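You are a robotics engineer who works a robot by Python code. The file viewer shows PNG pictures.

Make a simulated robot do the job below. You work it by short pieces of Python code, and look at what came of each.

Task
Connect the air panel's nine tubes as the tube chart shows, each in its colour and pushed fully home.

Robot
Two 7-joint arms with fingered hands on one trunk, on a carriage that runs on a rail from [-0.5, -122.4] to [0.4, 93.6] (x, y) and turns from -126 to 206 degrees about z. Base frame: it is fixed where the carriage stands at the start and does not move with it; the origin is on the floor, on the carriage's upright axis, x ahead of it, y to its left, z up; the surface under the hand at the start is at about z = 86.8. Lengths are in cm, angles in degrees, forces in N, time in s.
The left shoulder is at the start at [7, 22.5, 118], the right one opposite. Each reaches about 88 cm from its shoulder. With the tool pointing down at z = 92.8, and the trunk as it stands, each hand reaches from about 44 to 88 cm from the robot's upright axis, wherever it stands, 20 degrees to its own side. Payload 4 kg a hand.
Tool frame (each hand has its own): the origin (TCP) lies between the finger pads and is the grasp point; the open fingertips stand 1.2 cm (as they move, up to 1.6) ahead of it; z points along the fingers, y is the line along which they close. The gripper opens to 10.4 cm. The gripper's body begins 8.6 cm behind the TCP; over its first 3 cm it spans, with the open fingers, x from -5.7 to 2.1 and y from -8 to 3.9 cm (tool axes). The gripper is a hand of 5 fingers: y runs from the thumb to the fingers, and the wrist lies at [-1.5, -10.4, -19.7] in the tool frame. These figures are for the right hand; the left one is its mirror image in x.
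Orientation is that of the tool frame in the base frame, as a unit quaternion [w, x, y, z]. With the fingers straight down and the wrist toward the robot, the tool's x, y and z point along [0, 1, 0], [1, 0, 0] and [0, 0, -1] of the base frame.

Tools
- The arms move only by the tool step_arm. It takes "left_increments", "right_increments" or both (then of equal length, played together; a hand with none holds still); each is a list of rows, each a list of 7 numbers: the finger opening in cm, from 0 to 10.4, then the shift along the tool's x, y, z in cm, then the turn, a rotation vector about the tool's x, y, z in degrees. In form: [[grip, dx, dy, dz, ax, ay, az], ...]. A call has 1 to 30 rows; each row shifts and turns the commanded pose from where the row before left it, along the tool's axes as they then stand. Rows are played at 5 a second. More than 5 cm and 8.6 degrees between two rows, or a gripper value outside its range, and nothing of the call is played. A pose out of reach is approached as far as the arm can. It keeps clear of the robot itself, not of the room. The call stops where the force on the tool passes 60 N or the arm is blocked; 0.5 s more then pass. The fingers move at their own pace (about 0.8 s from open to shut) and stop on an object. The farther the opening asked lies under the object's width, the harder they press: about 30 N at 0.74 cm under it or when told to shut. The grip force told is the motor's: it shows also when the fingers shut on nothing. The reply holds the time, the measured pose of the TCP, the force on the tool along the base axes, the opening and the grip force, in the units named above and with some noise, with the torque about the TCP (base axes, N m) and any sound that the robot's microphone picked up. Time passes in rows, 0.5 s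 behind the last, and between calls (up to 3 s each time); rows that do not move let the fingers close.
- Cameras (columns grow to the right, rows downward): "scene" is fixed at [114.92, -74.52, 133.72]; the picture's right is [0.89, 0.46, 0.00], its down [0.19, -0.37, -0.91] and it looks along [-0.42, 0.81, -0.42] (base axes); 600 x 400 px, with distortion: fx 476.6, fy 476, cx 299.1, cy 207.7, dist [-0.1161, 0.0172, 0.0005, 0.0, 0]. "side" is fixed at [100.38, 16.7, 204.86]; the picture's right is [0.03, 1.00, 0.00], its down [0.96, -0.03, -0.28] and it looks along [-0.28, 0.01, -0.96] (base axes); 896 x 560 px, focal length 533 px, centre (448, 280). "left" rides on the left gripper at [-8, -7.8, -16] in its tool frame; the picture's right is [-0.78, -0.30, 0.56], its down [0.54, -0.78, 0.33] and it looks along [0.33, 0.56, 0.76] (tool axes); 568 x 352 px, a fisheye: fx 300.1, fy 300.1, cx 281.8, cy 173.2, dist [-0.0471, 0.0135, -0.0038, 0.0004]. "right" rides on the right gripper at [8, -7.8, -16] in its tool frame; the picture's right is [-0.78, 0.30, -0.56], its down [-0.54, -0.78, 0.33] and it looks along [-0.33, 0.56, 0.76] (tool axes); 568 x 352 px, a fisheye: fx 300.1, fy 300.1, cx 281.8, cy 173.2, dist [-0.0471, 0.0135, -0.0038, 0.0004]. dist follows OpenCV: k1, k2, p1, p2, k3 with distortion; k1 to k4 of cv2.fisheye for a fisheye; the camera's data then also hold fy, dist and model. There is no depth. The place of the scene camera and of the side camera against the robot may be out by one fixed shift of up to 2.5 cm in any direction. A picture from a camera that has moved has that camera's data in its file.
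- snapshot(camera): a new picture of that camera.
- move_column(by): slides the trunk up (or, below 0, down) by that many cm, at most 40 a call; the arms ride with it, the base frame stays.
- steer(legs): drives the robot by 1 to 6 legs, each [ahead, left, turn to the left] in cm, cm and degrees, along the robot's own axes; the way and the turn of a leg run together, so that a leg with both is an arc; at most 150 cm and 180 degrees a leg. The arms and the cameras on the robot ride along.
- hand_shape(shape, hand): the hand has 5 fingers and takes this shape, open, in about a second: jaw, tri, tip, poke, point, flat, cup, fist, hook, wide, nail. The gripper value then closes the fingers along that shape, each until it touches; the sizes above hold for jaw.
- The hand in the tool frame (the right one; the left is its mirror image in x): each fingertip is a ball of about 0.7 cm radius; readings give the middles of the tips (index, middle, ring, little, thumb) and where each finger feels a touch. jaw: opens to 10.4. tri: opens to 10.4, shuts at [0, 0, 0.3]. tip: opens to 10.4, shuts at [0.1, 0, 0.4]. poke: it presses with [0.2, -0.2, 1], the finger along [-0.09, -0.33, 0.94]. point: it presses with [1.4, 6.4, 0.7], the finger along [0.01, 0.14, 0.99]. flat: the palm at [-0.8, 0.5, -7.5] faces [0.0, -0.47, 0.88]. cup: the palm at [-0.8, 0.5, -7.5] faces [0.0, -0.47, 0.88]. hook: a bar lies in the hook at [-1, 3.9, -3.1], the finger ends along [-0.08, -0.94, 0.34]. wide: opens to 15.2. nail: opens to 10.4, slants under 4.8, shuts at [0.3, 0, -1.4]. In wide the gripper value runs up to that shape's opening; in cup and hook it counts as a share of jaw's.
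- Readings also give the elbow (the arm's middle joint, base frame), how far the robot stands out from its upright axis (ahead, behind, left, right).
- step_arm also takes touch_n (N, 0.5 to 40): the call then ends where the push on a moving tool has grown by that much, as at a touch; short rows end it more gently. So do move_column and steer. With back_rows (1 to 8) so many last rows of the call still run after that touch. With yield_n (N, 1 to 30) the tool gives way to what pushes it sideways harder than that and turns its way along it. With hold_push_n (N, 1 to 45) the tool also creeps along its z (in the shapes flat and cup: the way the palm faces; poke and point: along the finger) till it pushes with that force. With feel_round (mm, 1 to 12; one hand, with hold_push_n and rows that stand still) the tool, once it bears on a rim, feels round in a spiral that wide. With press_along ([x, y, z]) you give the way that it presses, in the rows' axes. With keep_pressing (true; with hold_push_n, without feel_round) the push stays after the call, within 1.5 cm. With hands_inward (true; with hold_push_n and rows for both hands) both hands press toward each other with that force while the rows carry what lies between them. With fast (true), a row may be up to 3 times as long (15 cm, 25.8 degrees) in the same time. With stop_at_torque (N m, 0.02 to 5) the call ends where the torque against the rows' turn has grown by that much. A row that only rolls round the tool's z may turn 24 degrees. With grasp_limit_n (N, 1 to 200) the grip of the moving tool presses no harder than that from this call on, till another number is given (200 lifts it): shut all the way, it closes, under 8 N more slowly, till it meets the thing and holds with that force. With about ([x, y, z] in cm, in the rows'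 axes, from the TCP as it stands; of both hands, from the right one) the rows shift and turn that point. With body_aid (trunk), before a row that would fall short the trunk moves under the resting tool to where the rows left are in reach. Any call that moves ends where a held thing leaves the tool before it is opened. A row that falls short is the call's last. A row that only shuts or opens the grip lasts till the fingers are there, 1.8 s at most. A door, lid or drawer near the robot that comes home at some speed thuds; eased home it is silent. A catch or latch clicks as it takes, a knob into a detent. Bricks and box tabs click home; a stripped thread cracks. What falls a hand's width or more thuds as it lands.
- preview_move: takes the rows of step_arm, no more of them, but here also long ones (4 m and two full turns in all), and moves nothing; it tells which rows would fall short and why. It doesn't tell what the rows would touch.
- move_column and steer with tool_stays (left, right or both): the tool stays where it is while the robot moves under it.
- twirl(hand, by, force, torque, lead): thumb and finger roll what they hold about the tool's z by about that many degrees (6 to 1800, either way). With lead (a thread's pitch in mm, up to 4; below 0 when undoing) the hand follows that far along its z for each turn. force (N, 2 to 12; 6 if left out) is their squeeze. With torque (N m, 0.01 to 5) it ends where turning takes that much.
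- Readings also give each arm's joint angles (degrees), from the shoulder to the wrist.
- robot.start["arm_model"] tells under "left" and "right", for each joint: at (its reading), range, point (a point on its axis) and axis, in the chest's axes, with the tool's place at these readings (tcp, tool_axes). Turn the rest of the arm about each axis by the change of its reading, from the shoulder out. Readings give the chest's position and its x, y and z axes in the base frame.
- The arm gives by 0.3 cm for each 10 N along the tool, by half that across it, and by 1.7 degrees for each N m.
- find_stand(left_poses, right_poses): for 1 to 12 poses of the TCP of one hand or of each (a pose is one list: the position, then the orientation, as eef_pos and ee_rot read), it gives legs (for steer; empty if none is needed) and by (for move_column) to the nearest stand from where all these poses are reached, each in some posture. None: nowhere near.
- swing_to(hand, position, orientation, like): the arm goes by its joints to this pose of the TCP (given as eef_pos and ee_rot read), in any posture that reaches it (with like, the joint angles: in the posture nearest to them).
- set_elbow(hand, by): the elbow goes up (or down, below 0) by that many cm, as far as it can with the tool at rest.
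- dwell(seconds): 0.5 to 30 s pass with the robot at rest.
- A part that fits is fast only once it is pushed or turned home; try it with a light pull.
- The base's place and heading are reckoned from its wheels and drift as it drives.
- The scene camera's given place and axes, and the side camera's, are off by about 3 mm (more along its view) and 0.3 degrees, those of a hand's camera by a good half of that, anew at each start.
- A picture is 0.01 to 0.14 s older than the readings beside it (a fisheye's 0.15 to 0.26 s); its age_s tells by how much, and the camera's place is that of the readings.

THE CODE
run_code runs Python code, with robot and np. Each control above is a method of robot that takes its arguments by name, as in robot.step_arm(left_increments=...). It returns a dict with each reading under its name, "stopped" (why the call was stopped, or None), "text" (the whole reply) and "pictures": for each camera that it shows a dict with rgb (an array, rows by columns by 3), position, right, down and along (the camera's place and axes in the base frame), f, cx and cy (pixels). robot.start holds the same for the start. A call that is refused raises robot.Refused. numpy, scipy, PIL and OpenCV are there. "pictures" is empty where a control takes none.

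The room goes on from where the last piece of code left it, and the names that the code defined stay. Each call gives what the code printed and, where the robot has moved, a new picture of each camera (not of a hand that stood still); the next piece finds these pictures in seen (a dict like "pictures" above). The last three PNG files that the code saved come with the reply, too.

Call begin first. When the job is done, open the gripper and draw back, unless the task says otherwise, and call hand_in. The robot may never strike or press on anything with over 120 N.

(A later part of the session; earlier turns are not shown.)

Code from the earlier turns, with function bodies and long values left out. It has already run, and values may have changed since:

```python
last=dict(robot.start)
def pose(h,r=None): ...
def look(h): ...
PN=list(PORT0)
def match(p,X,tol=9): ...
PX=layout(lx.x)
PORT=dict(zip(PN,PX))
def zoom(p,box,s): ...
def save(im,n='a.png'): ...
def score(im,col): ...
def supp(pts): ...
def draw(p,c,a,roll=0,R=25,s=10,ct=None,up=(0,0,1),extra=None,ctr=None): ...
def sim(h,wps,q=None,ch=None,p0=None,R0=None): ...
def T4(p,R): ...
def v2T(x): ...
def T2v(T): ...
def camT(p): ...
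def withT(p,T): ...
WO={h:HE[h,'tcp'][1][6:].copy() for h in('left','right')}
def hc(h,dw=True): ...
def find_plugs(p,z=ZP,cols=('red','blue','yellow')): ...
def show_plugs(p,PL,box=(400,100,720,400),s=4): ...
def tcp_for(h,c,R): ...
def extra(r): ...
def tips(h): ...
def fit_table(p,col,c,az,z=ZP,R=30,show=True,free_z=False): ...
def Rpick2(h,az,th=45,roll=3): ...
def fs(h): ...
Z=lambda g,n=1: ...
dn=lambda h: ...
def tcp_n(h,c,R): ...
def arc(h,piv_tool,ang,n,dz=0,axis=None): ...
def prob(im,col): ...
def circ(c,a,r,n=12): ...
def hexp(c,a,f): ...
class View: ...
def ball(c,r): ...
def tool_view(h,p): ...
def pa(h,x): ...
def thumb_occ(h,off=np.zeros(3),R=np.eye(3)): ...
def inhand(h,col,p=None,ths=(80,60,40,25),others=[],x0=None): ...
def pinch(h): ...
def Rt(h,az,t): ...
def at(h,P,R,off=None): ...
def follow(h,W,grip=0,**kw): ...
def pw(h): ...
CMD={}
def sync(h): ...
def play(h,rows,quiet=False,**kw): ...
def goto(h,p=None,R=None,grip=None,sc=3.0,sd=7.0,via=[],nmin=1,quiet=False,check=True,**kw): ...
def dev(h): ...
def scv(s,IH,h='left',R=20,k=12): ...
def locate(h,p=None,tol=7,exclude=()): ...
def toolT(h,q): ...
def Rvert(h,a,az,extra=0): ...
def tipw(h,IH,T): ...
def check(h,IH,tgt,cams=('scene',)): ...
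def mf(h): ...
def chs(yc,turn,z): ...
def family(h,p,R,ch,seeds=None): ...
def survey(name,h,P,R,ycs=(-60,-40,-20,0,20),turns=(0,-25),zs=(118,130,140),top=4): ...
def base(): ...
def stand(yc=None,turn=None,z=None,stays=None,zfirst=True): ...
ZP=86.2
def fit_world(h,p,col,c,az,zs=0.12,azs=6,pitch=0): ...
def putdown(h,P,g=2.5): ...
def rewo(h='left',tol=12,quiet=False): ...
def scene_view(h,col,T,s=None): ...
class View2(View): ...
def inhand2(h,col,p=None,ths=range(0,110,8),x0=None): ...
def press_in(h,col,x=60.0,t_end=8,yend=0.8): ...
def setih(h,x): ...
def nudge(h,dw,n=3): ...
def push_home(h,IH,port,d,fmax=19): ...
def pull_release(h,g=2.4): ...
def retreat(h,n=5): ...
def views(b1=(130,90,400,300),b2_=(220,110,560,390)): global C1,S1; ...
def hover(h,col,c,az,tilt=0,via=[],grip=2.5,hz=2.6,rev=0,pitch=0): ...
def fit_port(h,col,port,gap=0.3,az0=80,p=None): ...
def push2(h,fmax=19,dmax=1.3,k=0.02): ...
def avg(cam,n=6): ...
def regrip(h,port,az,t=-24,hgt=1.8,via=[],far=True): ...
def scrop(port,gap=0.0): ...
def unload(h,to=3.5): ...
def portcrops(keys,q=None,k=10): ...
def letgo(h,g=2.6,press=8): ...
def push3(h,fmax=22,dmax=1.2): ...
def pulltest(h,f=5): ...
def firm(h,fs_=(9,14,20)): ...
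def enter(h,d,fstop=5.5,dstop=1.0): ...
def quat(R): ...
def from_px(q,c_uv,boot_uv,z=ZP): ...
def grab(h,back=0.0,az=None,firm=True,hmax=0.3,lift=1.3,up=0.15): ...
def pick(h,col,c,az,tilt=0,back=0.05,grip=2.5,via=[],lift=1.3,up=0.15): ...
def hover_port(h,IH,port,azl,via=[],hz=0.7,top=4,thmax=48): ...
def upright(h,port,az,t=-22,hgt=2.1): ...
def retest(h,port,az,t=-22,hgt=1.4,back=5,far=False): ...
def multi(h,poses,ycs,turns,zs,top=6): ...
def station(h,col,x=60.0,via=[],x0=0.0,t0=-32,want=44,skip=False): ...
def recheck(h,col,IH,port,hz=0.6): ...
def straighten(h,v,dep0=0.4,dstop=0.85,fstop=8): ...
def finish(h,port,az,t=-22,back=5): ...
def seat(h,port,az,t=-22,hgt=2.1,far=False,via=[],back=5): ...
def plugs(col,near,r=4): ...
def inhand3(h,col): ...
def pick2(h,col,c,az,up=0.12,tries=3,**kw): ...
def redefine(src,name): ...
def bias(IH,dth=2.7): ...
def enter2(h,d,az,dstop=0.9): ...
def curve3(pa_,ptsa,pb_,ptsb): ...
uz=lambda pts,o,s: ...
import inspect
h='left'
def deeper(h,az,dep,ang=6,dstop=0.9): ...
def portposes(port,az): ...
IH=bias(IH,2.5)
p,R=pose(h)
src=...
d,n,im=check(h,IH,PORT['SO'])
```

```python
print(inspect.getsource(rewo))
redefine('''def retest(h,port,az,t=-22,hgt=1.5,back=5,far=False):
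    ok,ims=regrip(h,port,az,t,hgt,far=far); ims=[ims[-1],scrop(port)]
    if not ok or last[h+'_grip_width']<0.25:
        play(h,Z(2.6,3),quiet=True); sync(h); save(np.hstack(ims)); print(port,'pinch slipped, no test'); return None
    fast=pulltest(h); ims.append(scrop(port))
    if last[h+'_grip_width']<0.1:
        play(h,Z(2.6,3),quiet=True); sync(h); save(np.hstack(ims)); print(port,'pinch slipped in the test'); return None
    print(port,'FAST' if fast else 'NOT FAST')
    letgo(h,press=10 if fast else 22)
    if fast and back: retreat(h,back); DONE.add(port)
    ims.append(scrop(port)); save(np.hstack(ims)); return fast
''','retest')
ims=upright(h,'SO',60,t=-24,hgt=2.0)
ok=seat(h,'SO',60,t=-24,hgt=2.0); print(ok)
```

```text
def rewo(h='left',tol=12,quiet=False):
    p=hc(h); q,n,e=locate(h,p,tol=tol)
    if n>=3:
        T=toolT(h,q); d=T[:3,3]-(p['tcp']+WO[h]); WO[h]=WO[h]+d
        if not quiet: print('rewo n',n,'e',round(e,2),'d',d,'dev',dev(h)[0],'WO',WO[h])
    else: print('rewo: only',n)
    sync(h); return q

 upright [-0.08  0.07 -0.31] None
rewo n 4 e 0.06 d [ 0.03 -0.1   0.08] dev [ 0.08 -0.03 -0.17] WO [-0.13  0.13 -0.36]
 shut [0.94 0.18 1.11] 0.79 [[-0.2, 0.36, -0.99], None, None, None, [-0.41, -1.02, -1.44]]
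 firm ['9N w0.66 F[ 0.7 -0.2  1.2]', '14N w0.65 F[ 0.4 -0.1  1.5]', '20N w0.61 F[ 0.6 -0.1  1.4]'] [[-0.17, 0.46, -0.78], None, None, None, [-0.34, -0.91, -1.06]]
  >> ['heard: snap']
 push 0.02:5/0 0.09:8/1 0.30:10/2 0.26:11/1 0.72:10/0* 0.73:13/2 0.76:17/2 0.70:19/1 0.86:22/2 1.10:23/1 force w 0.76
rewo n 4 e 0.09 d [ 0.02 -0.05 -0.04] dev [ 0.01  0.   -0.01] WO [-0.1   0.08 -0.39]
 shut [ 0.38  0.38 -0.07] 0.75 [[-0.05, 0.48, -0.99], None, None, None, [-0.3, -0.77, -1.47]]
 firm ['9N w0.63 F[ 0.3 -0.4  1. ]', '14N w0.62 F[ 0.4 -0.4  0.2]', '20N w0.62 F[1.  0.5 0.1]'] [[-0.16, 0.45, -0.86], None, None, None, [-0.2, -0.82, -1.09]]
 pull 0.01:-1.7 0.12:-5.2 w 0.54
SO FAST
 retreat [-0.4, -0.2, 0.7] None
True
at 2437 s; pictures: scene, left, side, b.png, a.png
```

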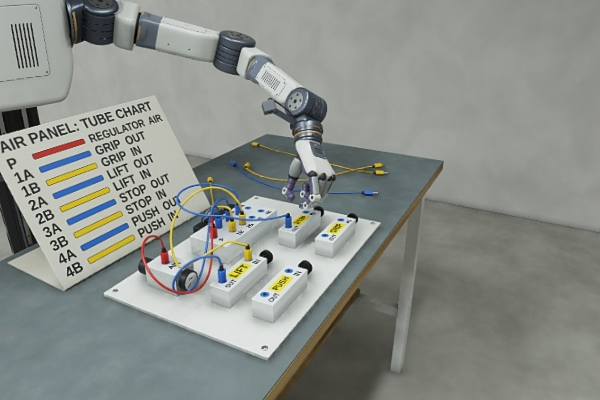

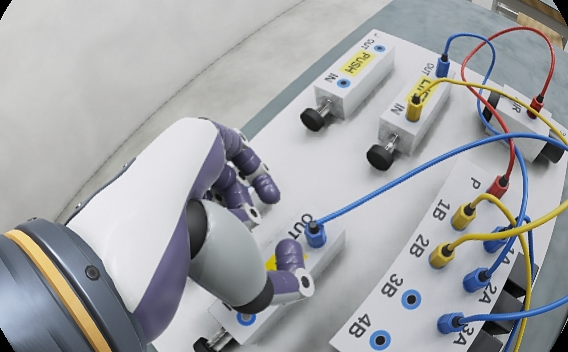

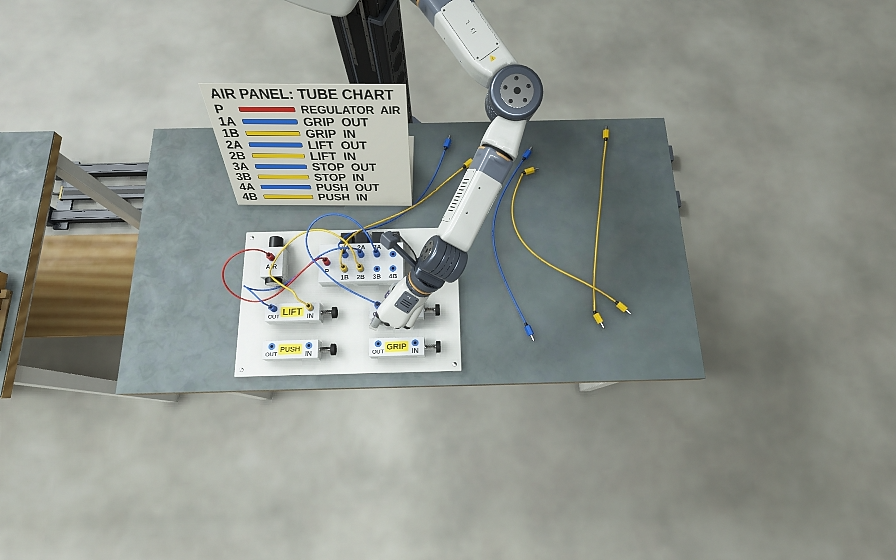

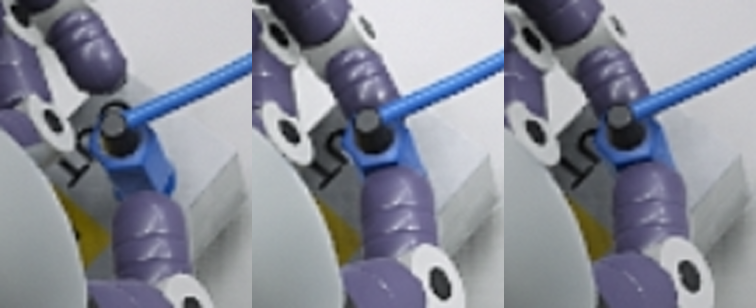

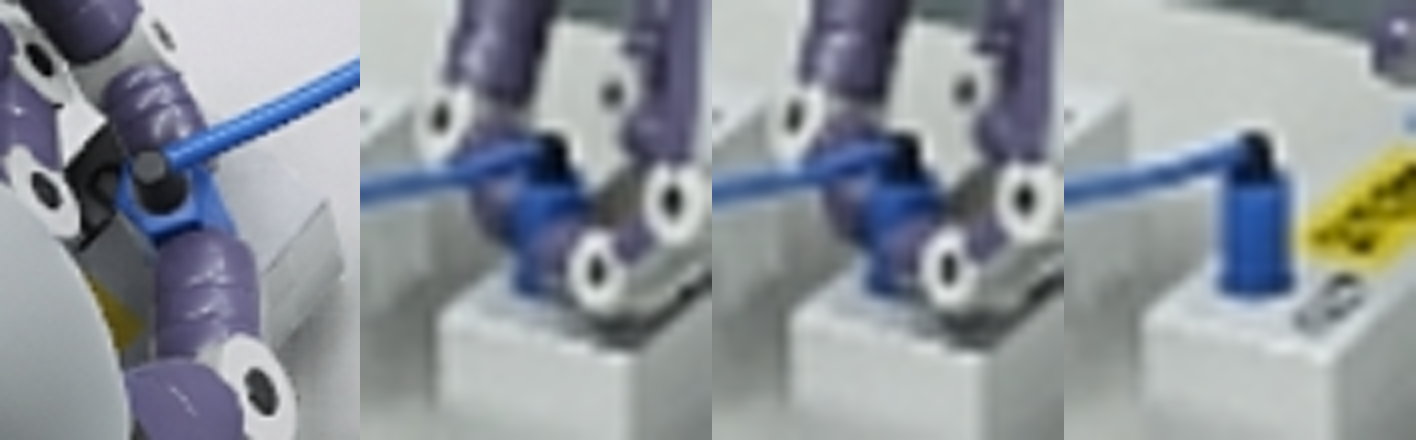

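```python
goto(h,CMD[h][0]+[1,4,7],sc=1.5,touch_n=3)
R=Rt(h,55,-15); goto(h,at(h,[68,26,104],R),R,sc=2.5)
S1=avg('side',3); pl=plugs('yellow',(74,56),8)
c=[p_ for p_ in pl if p_['c'][1]>56][0]['c']; R=Rt(h,50,0)
multi(h,[(c+[0,0,6],R),(c,R)],[16,24,32,40],[-25,-12],[112,117,122],top=5)
for port in ('PO','PI','GO','GI','SI'):
    print(port); multi(h,portposes(port,60),[-8,0,8,16,24,32],[-25,-40,-55,-70],[118,124,130],top=3)
```

```text
{'col': 'yellow', 'c': array([73.69, 58.33, 86.25]), 'az': 52, 'q': np.float64(1.2), 'A': 71}
{'col': 'yellow', 'c': array([76.05, 52.63, 86.25]), 'az': 4, 'q': np.float64(1.1), 'A': 70}
   (66, 32, -25, 122, [(67, 36.9), (66, 36.9)])
   (64, 40, -25, 122, [(64, 44.3), (68, 44.3)])
   (63, 40, -12, 117, [(63, 48.0), (66, 48.0)])
   (61, 32, -25, 117, [(61, 36.2), (68, 36.2)])
   (61, 32, -12, 117, [(61, 40.7), (61, 40.7)])
PO
   (36.0, 0, -70, 130, [(48, 4.5), (37, 4.5), (54, 8.0)])
   (34, 24, -70, 118, [(40, 7.1), (34, 6.6), (42, 6.9)])
   (33.6, 0, -55, 130, [(43, 5.0), (34, 4.2), (53, 8.0)])
PI
   (50, 24, -70, 118, [(54, 9.3), (50, 9.0), (58, 9.5)])
   (48, 16, -55, 118, [(52, 7.6), (48, 7.3), (57, 7.8)])
   (41, 24, -70, 124, [(48, 9.7), (41, 10.2), (53, 11.3)])
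GO
   (57, 32, -70, 118, [(61, 18.1), (57, 18.1), (67, 18.2)])
   (54, 24, -55, 118, [(58, 16.4), (54, 16.3), (65, 16.6)])
   (53, 16, -55, 118, [(53, 9.8), (53, 9.6), (68, 10.0)])
GI
   (54, 32, -55, 118, [(58, 24.2), (54, 24.2), (65, 24.3)])
   (53, 24, -55, 118, [(53, 17.1), (53, 17.0), (68, 17.1)])
   (51, 32, -70, 118, [(52, 18.5), (53, 18.5), (51, 18.5)])
SI
   (62, 32, -40, 124, [(67, 27.1), (62, 25.8), (68, 24.7)])
   (62, 32, -55, 130, [(67, 27.2), (62, 25.8), (65, 24.7)])
   (60, 16, -40, 130, [(61, 19.5), (60, 19.0), (66, 20.8)])
at 2442 s; pictures: scene, left, side
```

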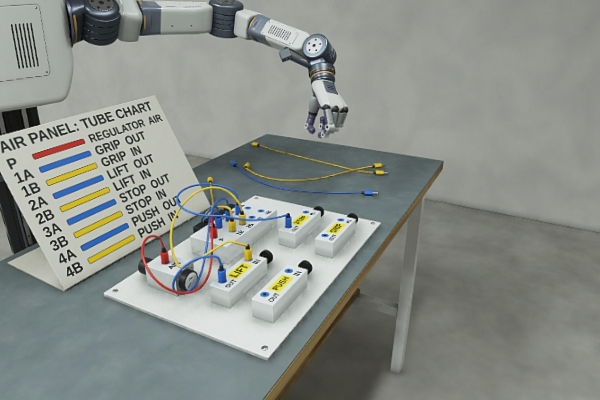

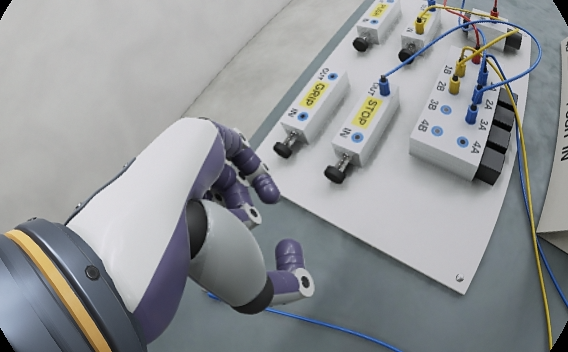

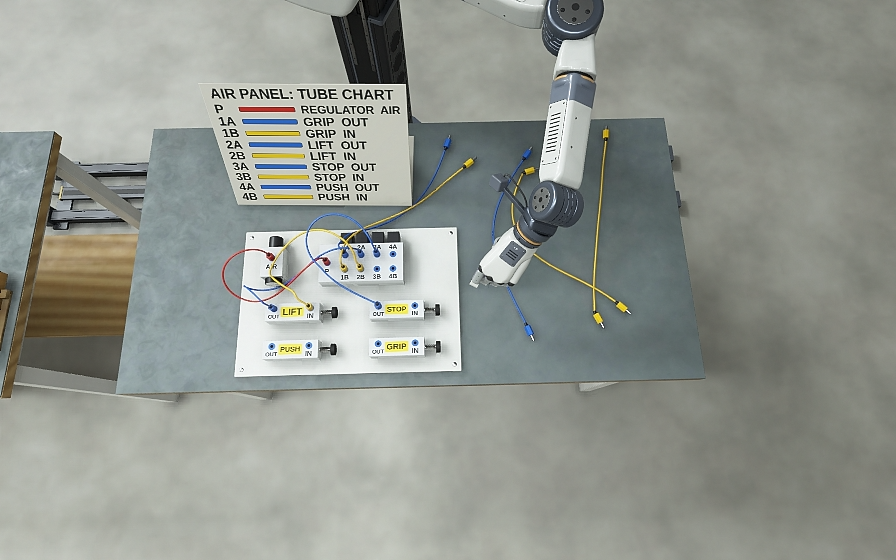

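```python
stand(28,-25,122,stays='left')
R=Rt(h,52,0)
IH=pick2(h,'yellow',np.r_[c[:2],ZP],52,up=0.08,via=[(at(h,[70,45,101],R),R)])
```

```text
stand [  0.06  28.03 -24.5 ] [  0.17  27.65 121.81] clear (30.3, 23.5) (26.8, 38.1) elbow [44.67, 62.82, 116.42]
{'err': 0.0, 'lim': 48, 'chart': 31.7, 'table': 12.2, 'q': array([ 50.,  76., -68.,  66., 112., -38., -39.])}
plug [73.65 58.17 86.2 ] 46.9 roll 39 shift [-0.05 -0.16 -0.  ] [ 0.1  -0.38  0.14]
pressed [73.68 58.36 86.39] [[-0.63, 1.48, -0.69], None, None, None, None]
shut up -0.1 1.08 [[-0.37, 0.95, -1.17], None, None, None, [-0.31, -0.78, -1.25]]
 w [0.88, 0.78, 0.66] [[-0.22, 0.46, -1.37], None, None, None, [-0.35, -0.71, -1.43]]
 inhand [  0.09  -0.04   0.09 101.25  -2.93  13.55]
 quality cz -1.45 n -0.04 w 0.66
at 2471 s; pictures: scene, right, left, side, a.png
```

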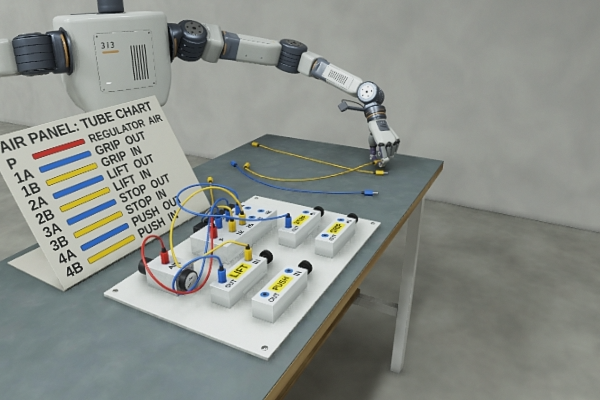

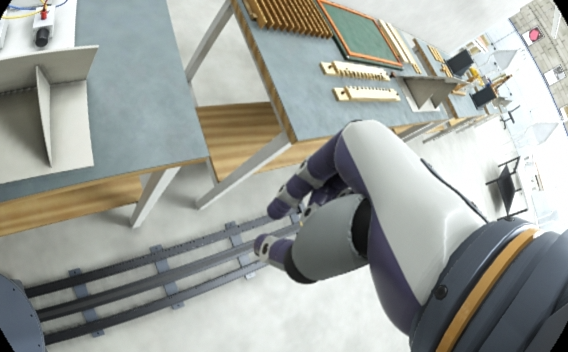

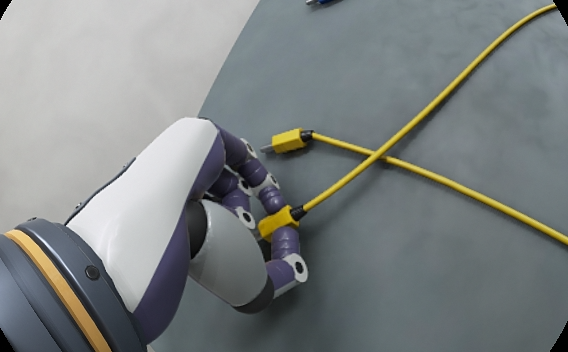

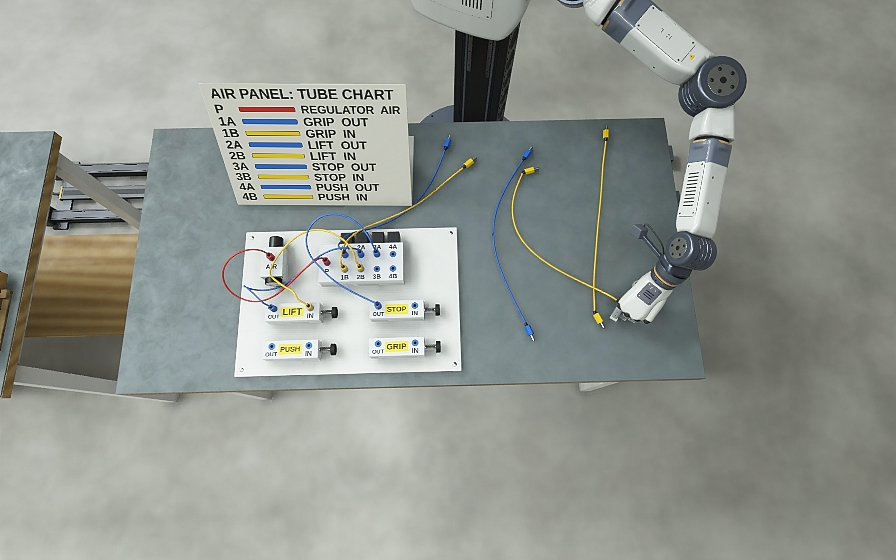

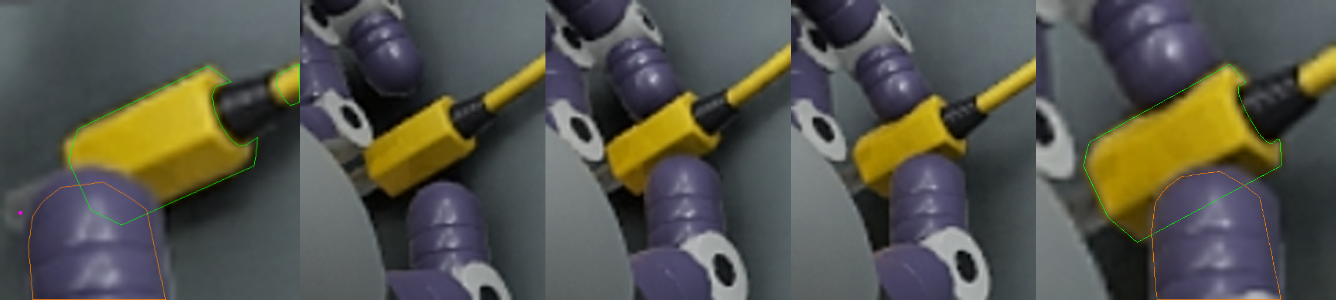

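```python
Ra=Rt(h,55,-10); Rb=Rt(h,70,-15)
goto(h,at(h,[67,33,105],Rb),Rb,via=[(CMD[h][0]+[-0.5,-1,5],CMD[h][1]),(at(h,[70,48,102],Ra),Ra)],sc=2)
stand(6,-25,124,stays='left')
print(last['left_grip_width'],last['left_touch'],last['left_joint angles'])
Rc=Rt(h,85,-25)
IH=station(h,'yellow',x=60,via=[(at(h,[63,18,101],Rc),Rc)],x0=IH['x'][0],want=44)
```

```text
stand [  0.03   5.55 -24.7 ] [  0.03   5.79 124.03] clear (17.1, 29.5) (30.3, 40.0) elbow [29.65, 54.33, 125.44]
0.68 [[-0.25, 0.45, -1.43], None, None, None, [-0.31, -0.85, -1.41]] [57.9, 94.6, -63.3, 94.2, 104.7, -46.6, 4.3]
rewo n 5 e 0.06 d [ 0.05 -0.02 -0.  ] dev [ 0.03 -0.05  0.15] WO [-0.06  0.07 -0.4 ]
  arc [59.77 10.05 89.48] [-0.12, 1.83, 0.97] 0.75 [ 0.26 -0.2   0.22 74.45 -1.   10.74]
  t-15 [59.63 10.08 89.27] [-0.37, 2.21, 0.63] 0.76 [ 0.09  0.05  0.19 54.97 -1.68  6.1 ]
  t-7 [59.79  9.93 89.26] [-0.48, 1.89, 1.01] 0.76 [ 0.03  0.01  0.13 42.    0.35  2.03]
 inhand [ 0.19 -0.05  0.2  49.91 -5.1   4.39] [ 1.74 -0.14  0.38] 0.68 [[-0.18, 0.44, -1.27], None, None, None, [-0.33, -0.86, -1.36]]
at 2501 s; pictures: scene, right, left, side, b.png
```

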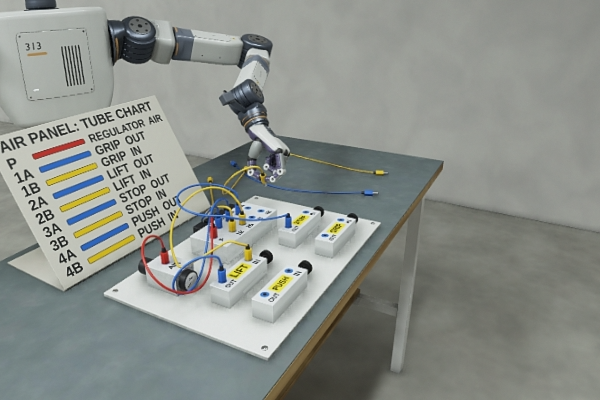

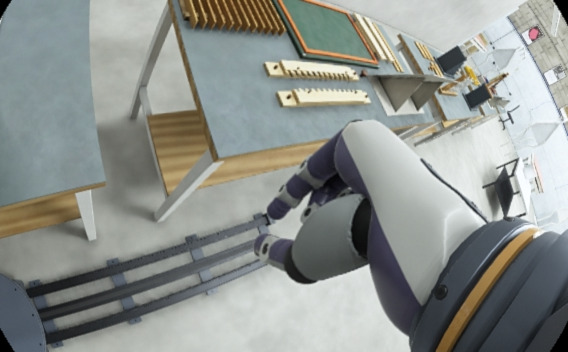

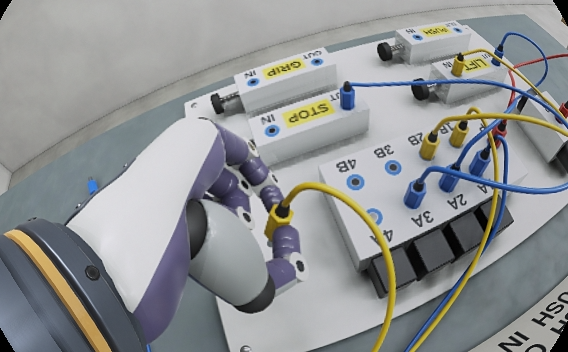

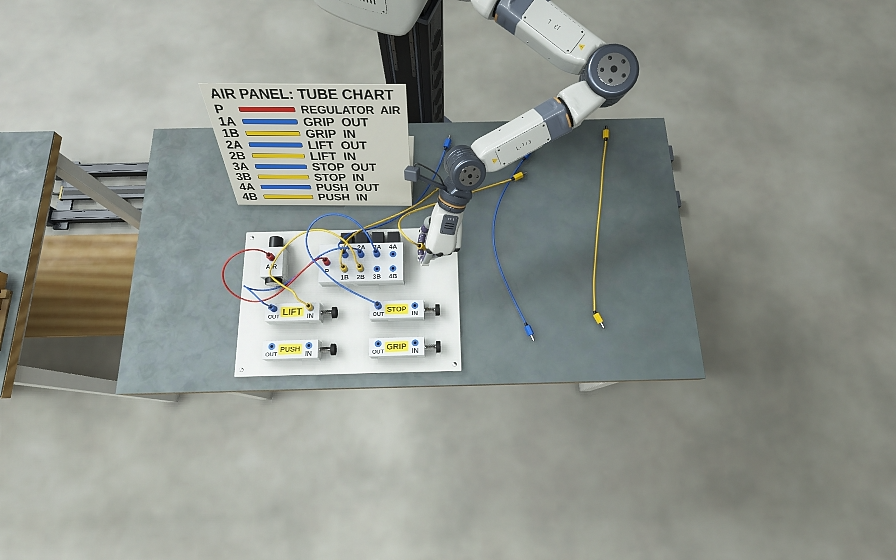

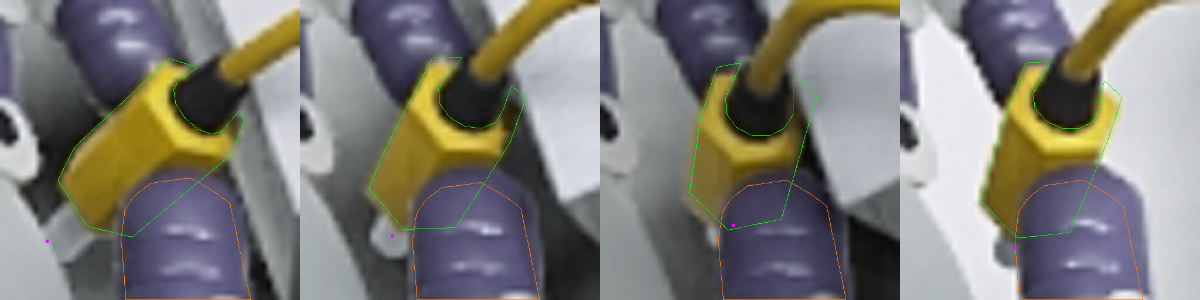

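```python
redefine('''def hover_port(h,IH,port,azl,via=[],hz=0.7,top=4,thmax=48):
    CUR[:]=[port]; tgt=PORT[port]; R=Rvert(h,IH['a'],azl); ex=IH['x'][3]-thmax
    if ex>0: R=R@Rot.from_rotvec([0,np.radians(SG[h]*ex),0]).as_matrix()
    print(' hand tilt',round(float(np.degrees(np.arccos(-R[2,2]))),1))
    p=at(h,tgt,R,IH['tip'])
    s=sim(h,list(via)+[(p+[0,0,top],R),(p-[0,0,1.5],R)]); print(s)
    if s['err']>0.03: raise RuntimeError('unreachable')
    goto(h,p+[0,0,top],R,via=list(via),sc=1.5,sd=5)
    r=goto(h,p+[0,0,hz+0.5],R,sc=0.4,touch_n=2.5)
    if r['stopped']: raise RuntimeError('touched '+str(last.get(h+'_touch')))
    pic=hc(h); q,n,e=locate(h,pic); p1,R1=pose(h); d0=p1+WO[h]+R1@IH['tip']-tgt
    T=toolT(h,q); d=tipw(h,IH,T)-tgt; print(' n',n,'d',d,'by readings',d0)
    if n<2 or np.linalg.norm(d-d0)>0.5: d=d0; print(' using readings')
    goto(h,CMD[h][0]-d+[0,0,hz],sc=0.3)
    d,n,im=check(h,IH,tgt); print(' n',n,'d',d,last[h+'_ft_force'],last[h+'_grip_width']); return d,im
''','hover_port')
IH=inhand2(h,'yellow',x0=IH['x']); print(IH['x']); IH=bias(IH,2.0)
R=Rvert(h,IH['a'],55)
d,im=hover_port(h,IH,'3B',55,via=[(at(h,[64,9,99],R),R)],top=4,thmax=53)
save(im)
```

```text
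[ 0.32 -0.01  0.21 49.91 -3.91  3.77]
 hand tilt 52.0
{'err': 0.0, 'lim': 28, 'chart': 15.3, 'table': 8.4, 'q': array([ 44.,  56., -60.,  79., 133., -36., -16.])}
 n 4 d [0.03 0.03 1.09] by readings [-0.   -0.09  1.13]
 n 3 d [0.05 0.04 0.66] [-0.7, 0.3, 0.6] 0.63
at 2510 s; pictures: scene, left, side, a.png
```

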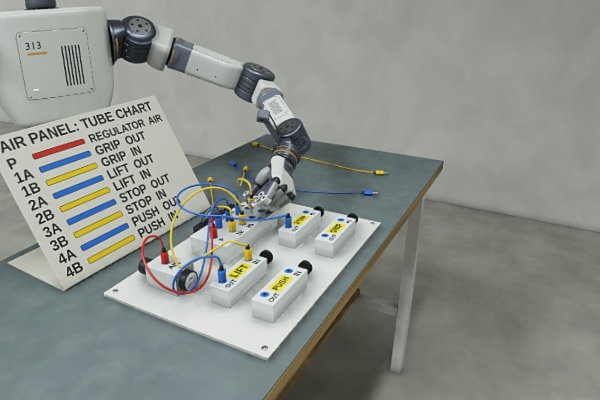

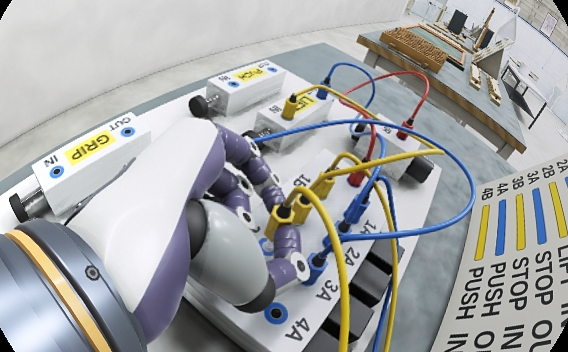

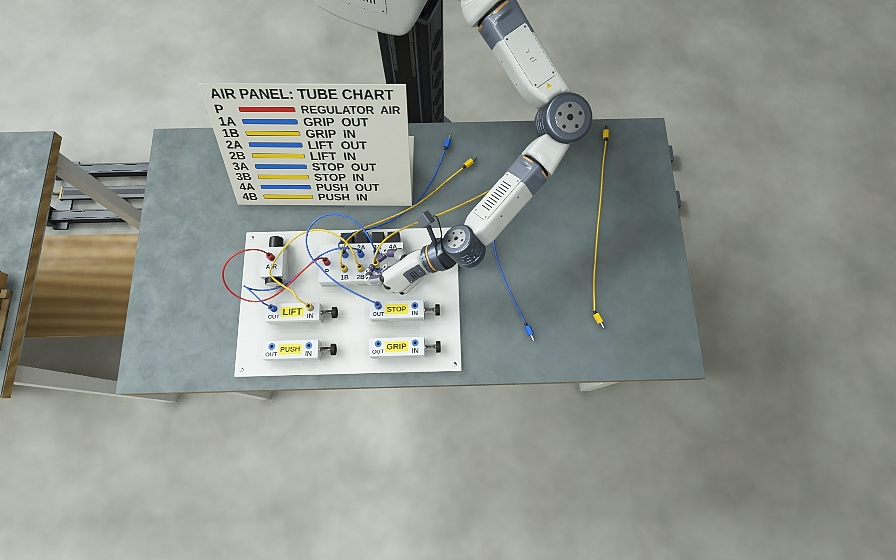

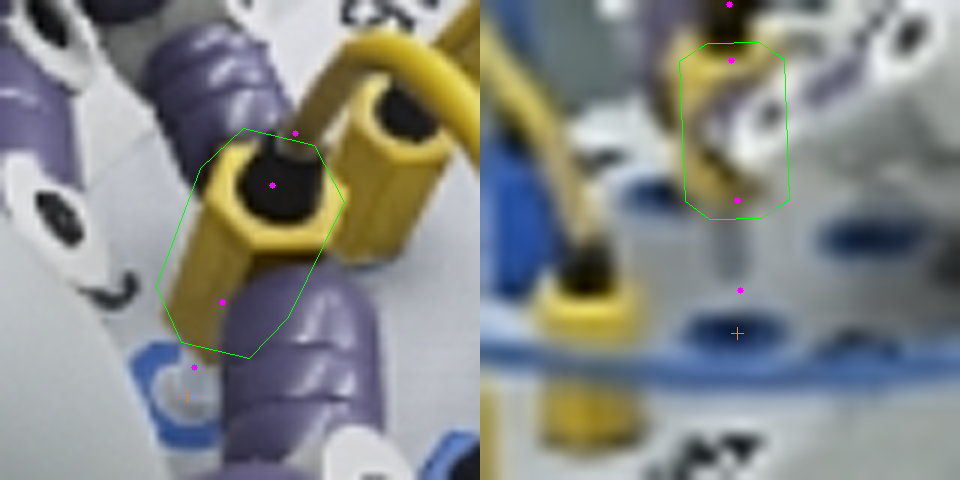

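```python
goto(h,CMD[h][0]+[0.08,-0.03,0],sc=0.3); d[2]+=0.1
why,dep=enter2(h,d,55)
save(np.hstack([scrop('3B'),zoom(look(h),(235,170,325,280),4)]))
```

```text
enter -0.08:0.7/-0.1 0.03:2.6/-0.1 0.09:3.9/-0.3 0.17:4.8/-0.4 0.34:3.0/-0.3 0.55:3.6/-0.4 0.78:2.8/-1.2 0.80:4.3/-0.5 0.85:6.1/-0.6 1.03:7.5/-0.5 in w 0.76 tq 0.07 moved [ 0.13 -0.16] [0, 4]
at 2521 s; pictures: scene, left, side, a.png
```

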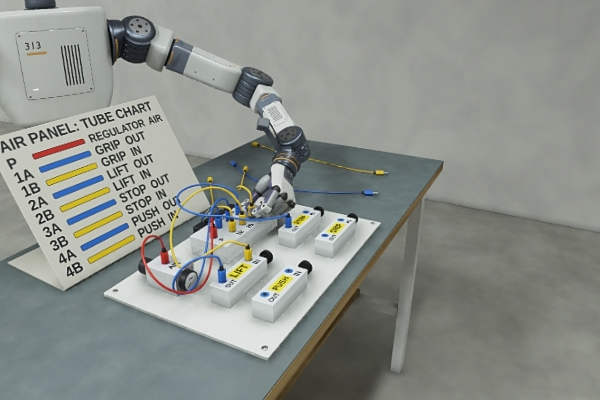

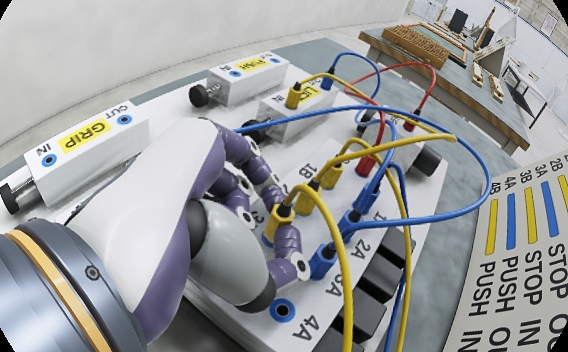

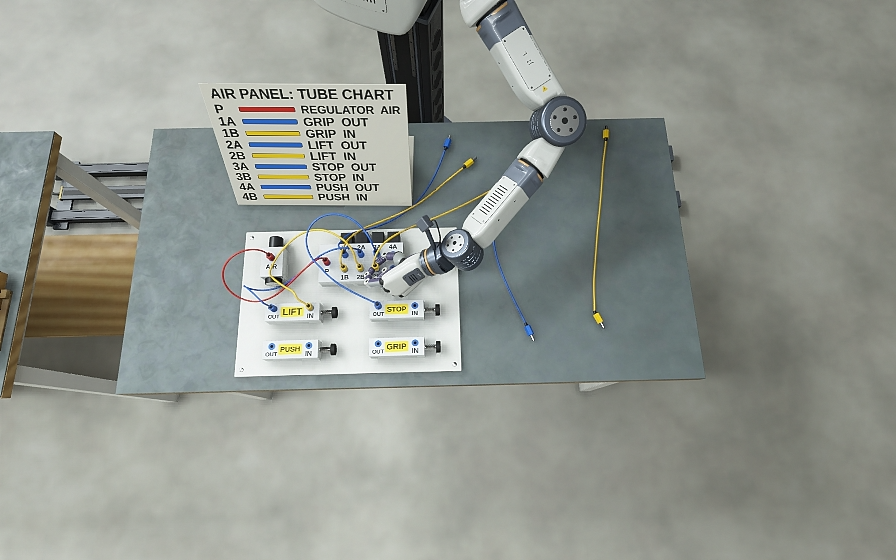

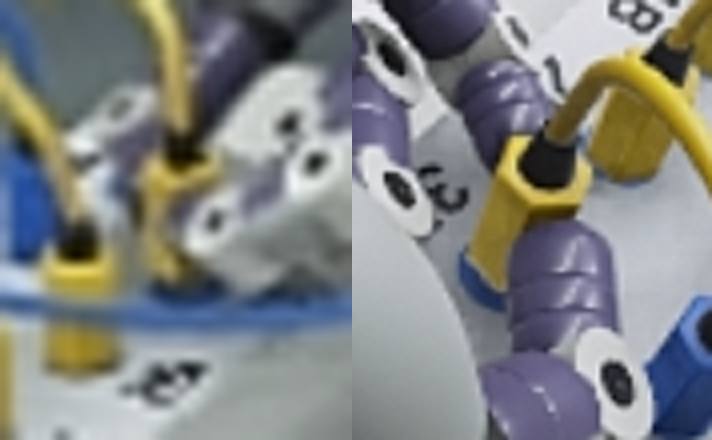

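```python
ims=upright(h,'3B',54,t=-24,hgt=2.0)
ok=seat(h,'3B',54,t=-24,hgt=2.0); print(ok)
```

```text
upright [-0.02 -0.01  0.06] None
rewo: only 2
 shut [-0.25  0.94  0.21] 0.87 [[-0.21, 0.5, -1.11], None, None, None, [-0.32, -0.78, -1.47]]
 firm ['9N w0.79 F[-1.3 -0.7  2.4]', '14N w0.71 F[ 0.7 -1.5  3.6]', '20N w0.66 F[ 0.9 -0.7  2.6]'] [[0.01, 0.44, -0.89], None, None, None, [-0.12, -0.78, -1.17]]
  >> ['heard: snap']
 push 0.01:6/2 0.04:9/1 0.11:11/2 0.51:9/2* 0.53:13/1 0.51:16/2 0.55:18/1 0.54:22/3 force w 0.81
rewo: only 1
 shut [0.47 0.21 0.38] 0.8 [[-0.21, 0.48, -1.12], None, None, None, [-0.27, -0.81, -1.5]]
 firm ['9N w0.67 F[2.1 0.  0.6]', '14N w0.65 F[ 0.  -1.1  1.2]', '20N w0.65 F[ 0.6 -0.4  2.3]'] [[0.03, 0.48, -0.82], None, None, None, [-0.03, -0.77, -1.05]]
 pull 0.01:-0.6 0.03:-4.4 0.06:-6.6 w 0.56
3B FAST
 retreat [0.2, 0.0, -0.2] None
True
at 2581 s; pictures: scene, left, side, b.png, a.png
```

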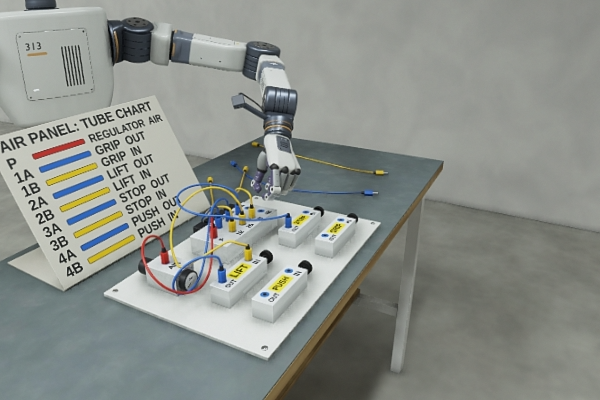

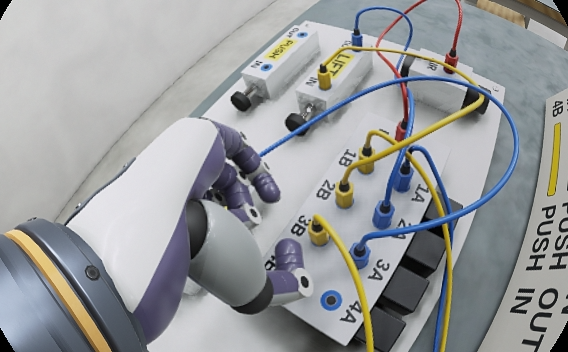

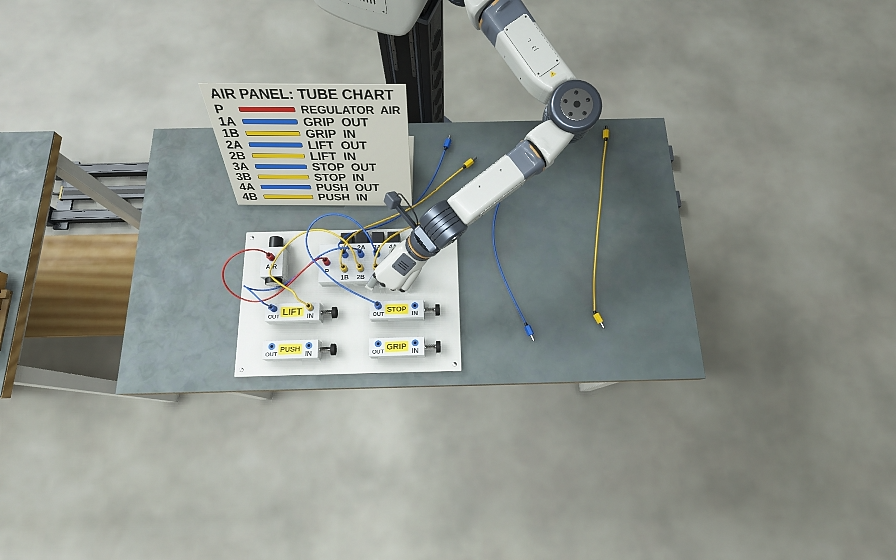

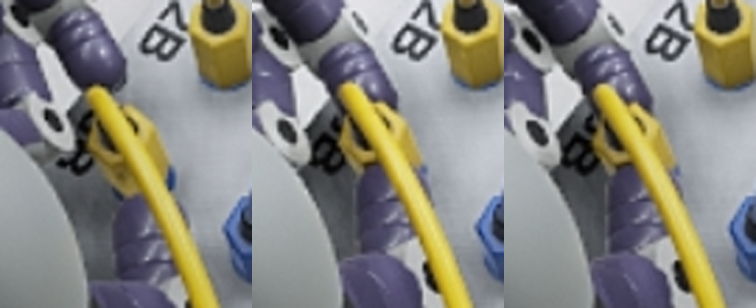

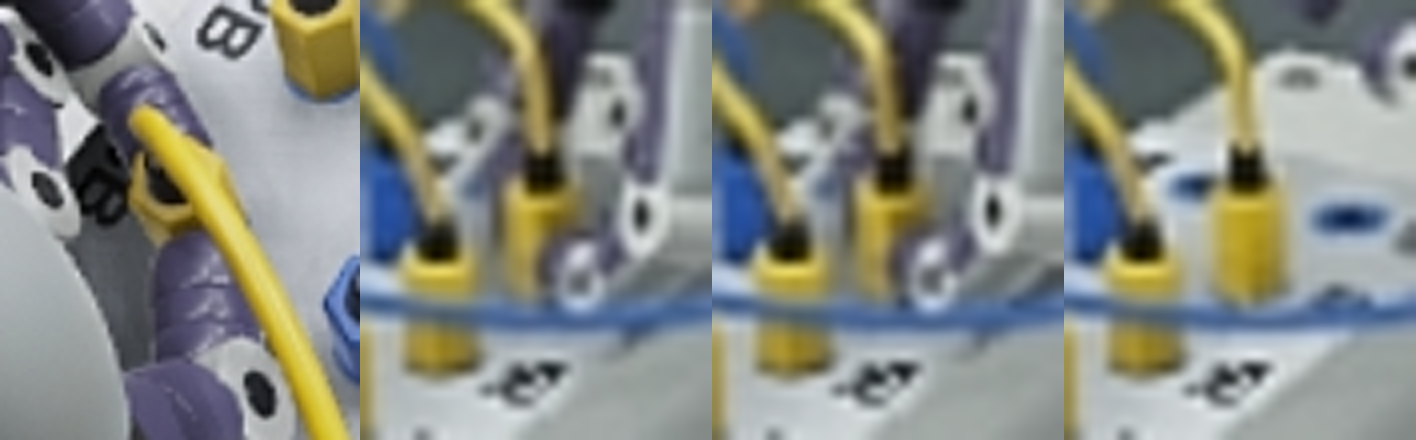

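```python
goto(h,CMD[h][0]+[2,3,6],sc=1.5,touch_n=3)
R=Rt(h,40,-10); goto(h,at(h,[72,22,104],R),R,sc=2.5)
S1=avg('side',3); pl=plugs('blue',(78,37),5); c=pl[0]['c']; az=pl[0]['az']
R=Rt(h,22,0)
multi(h,[(c+[0,0,6],R),(c,R)],[8,16,24,32,40],[-25,-35,-45],[112,117,122],top=5)
views(b2_=(300,100,660,390))
```

```text
{'col': 'blue', 'c': array([78.41, 36.74, 86.25]), 'az': 20, 'q': np.float64(1.3), 'A': 70}
   (61, 40, -45, 122, [(61, 36.8), (62, 36.8)])
   (59, 40, -45, 117, [(59, 36.0), (62, 36.0)])
   (57, 40, -35, 117, [(58, 39.6), (57, 37.5)])
   (56, 40, -45, 112, [(56, 35.8), (61, 35.8)])
   (55, 24, -45, 122, [(55, 22.2), (56, 22.2)])
at 2587 s; pictures: scene, left, side, a.png, b.png
```

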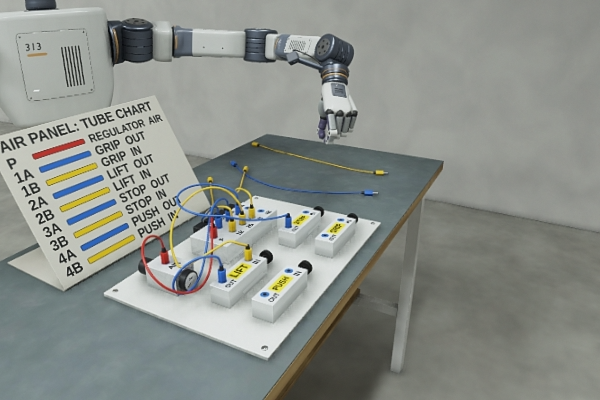

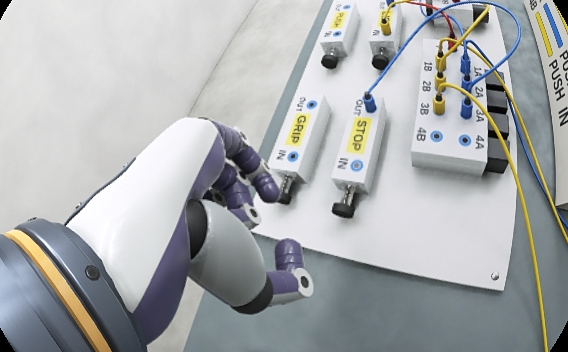

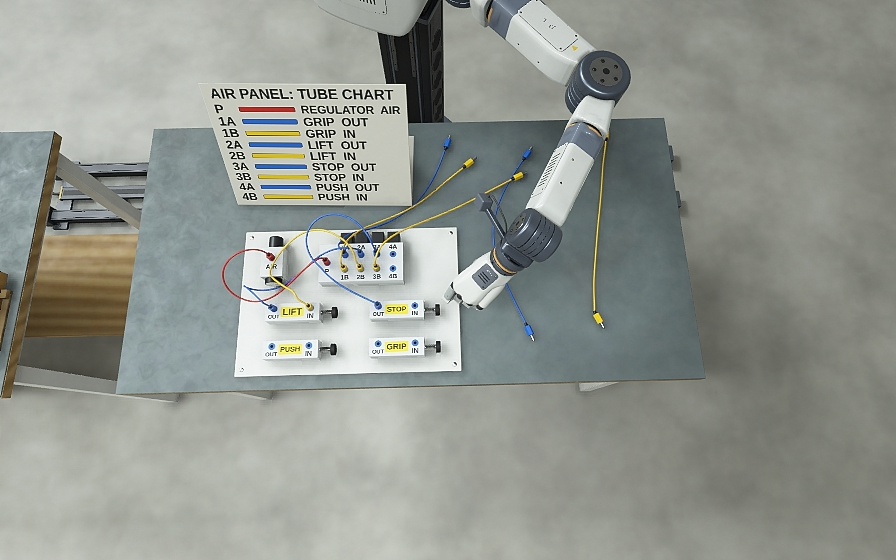

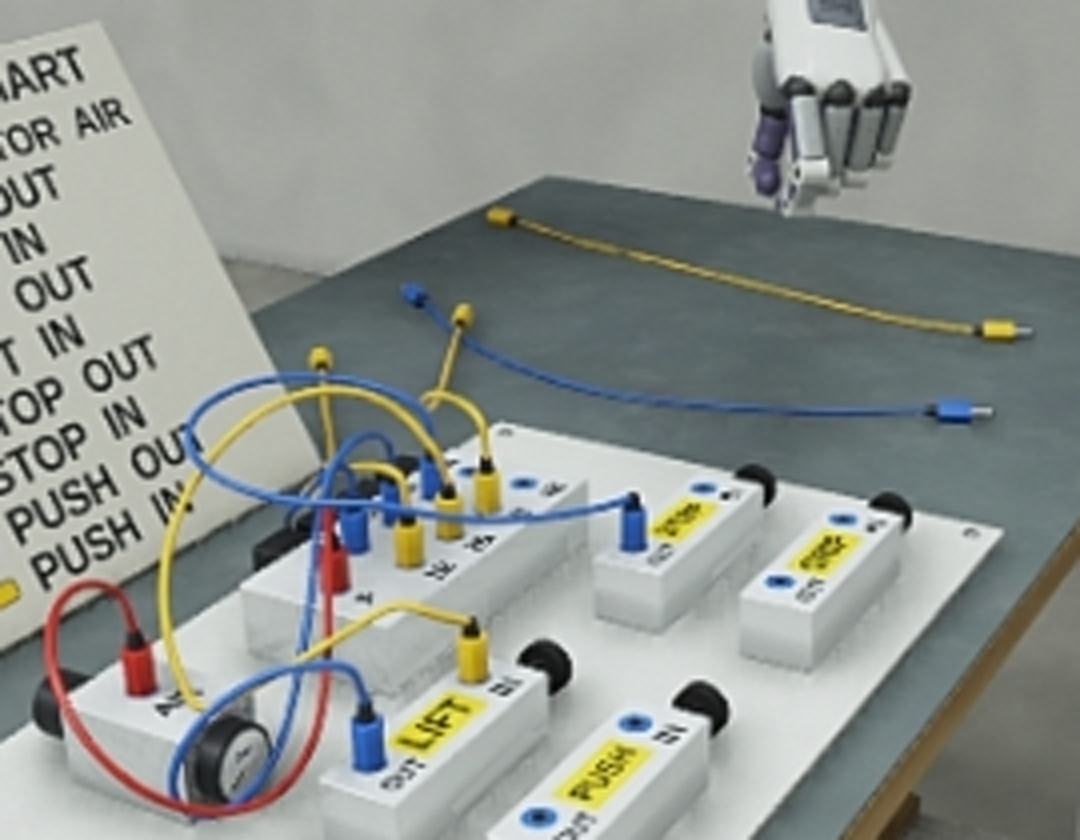

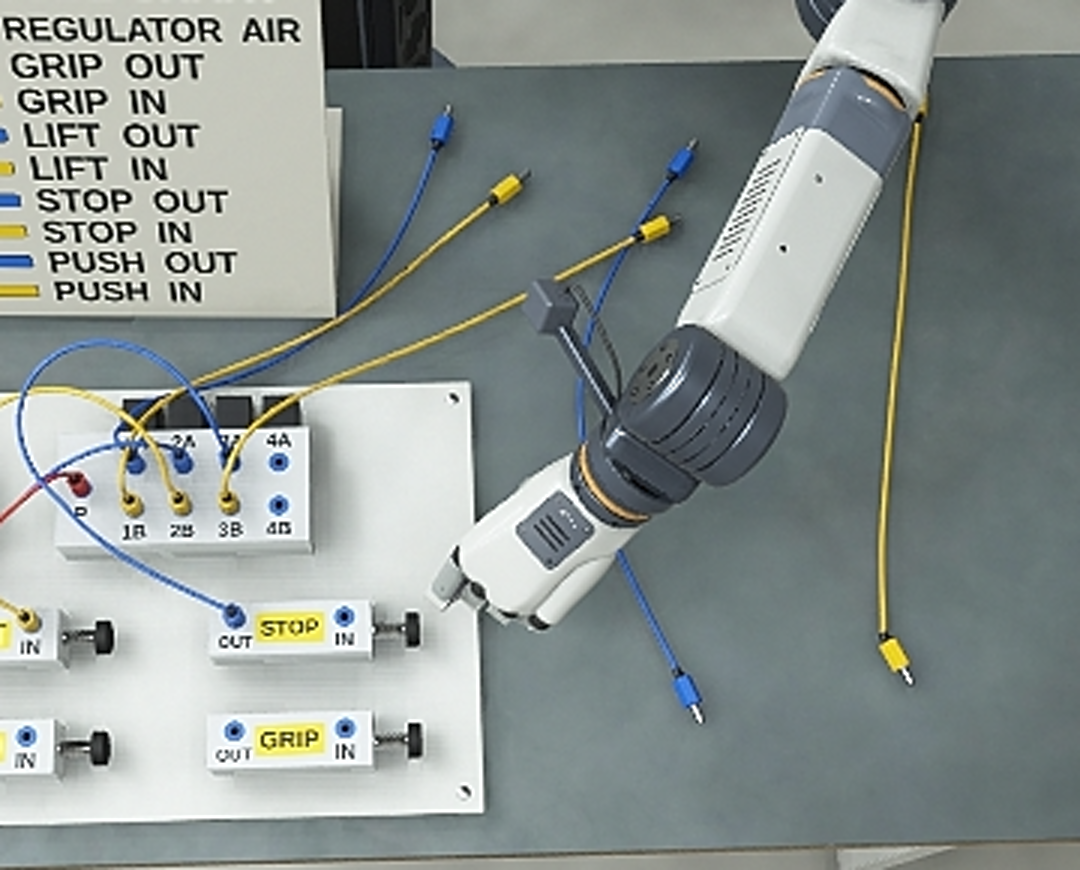

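```python
pl=plugs('yellow',(40,37),4); cy=pl[0]['c']; azy=pl[0]['az']
R=Rt(h,108,0); R2=Rt(h,115,0)
multi(h,[(cy+[0,0,6],R),(cy,R),([41.5,28,87],R2)],[-26,-20,-14,-8],[-25,-12],[128,132,136],top=4)
```

```text
{'col': 'yellow', 'c': array([40.15, 37.03, 86.25]), 'az': 118, 'q': np.float64(0.8), 'A': 60}
   (37.6, -26, -12, 132, [(40, 14.2), (50, 14.5), (39, 4.7)])
   (35, -26, -12, 128, [(35, 14.2), (43, 14.5), (38, 4.7)])
   (33, -26, -12, 136, [(46, 14.2), (57, 14.4), (33, 4.7)])
   (30, -14, -12, 136, [(37, 14.2), (30, 14.5), (33, 4.7)])
at 2587 s; pictures: none, as the robot has not moved
```

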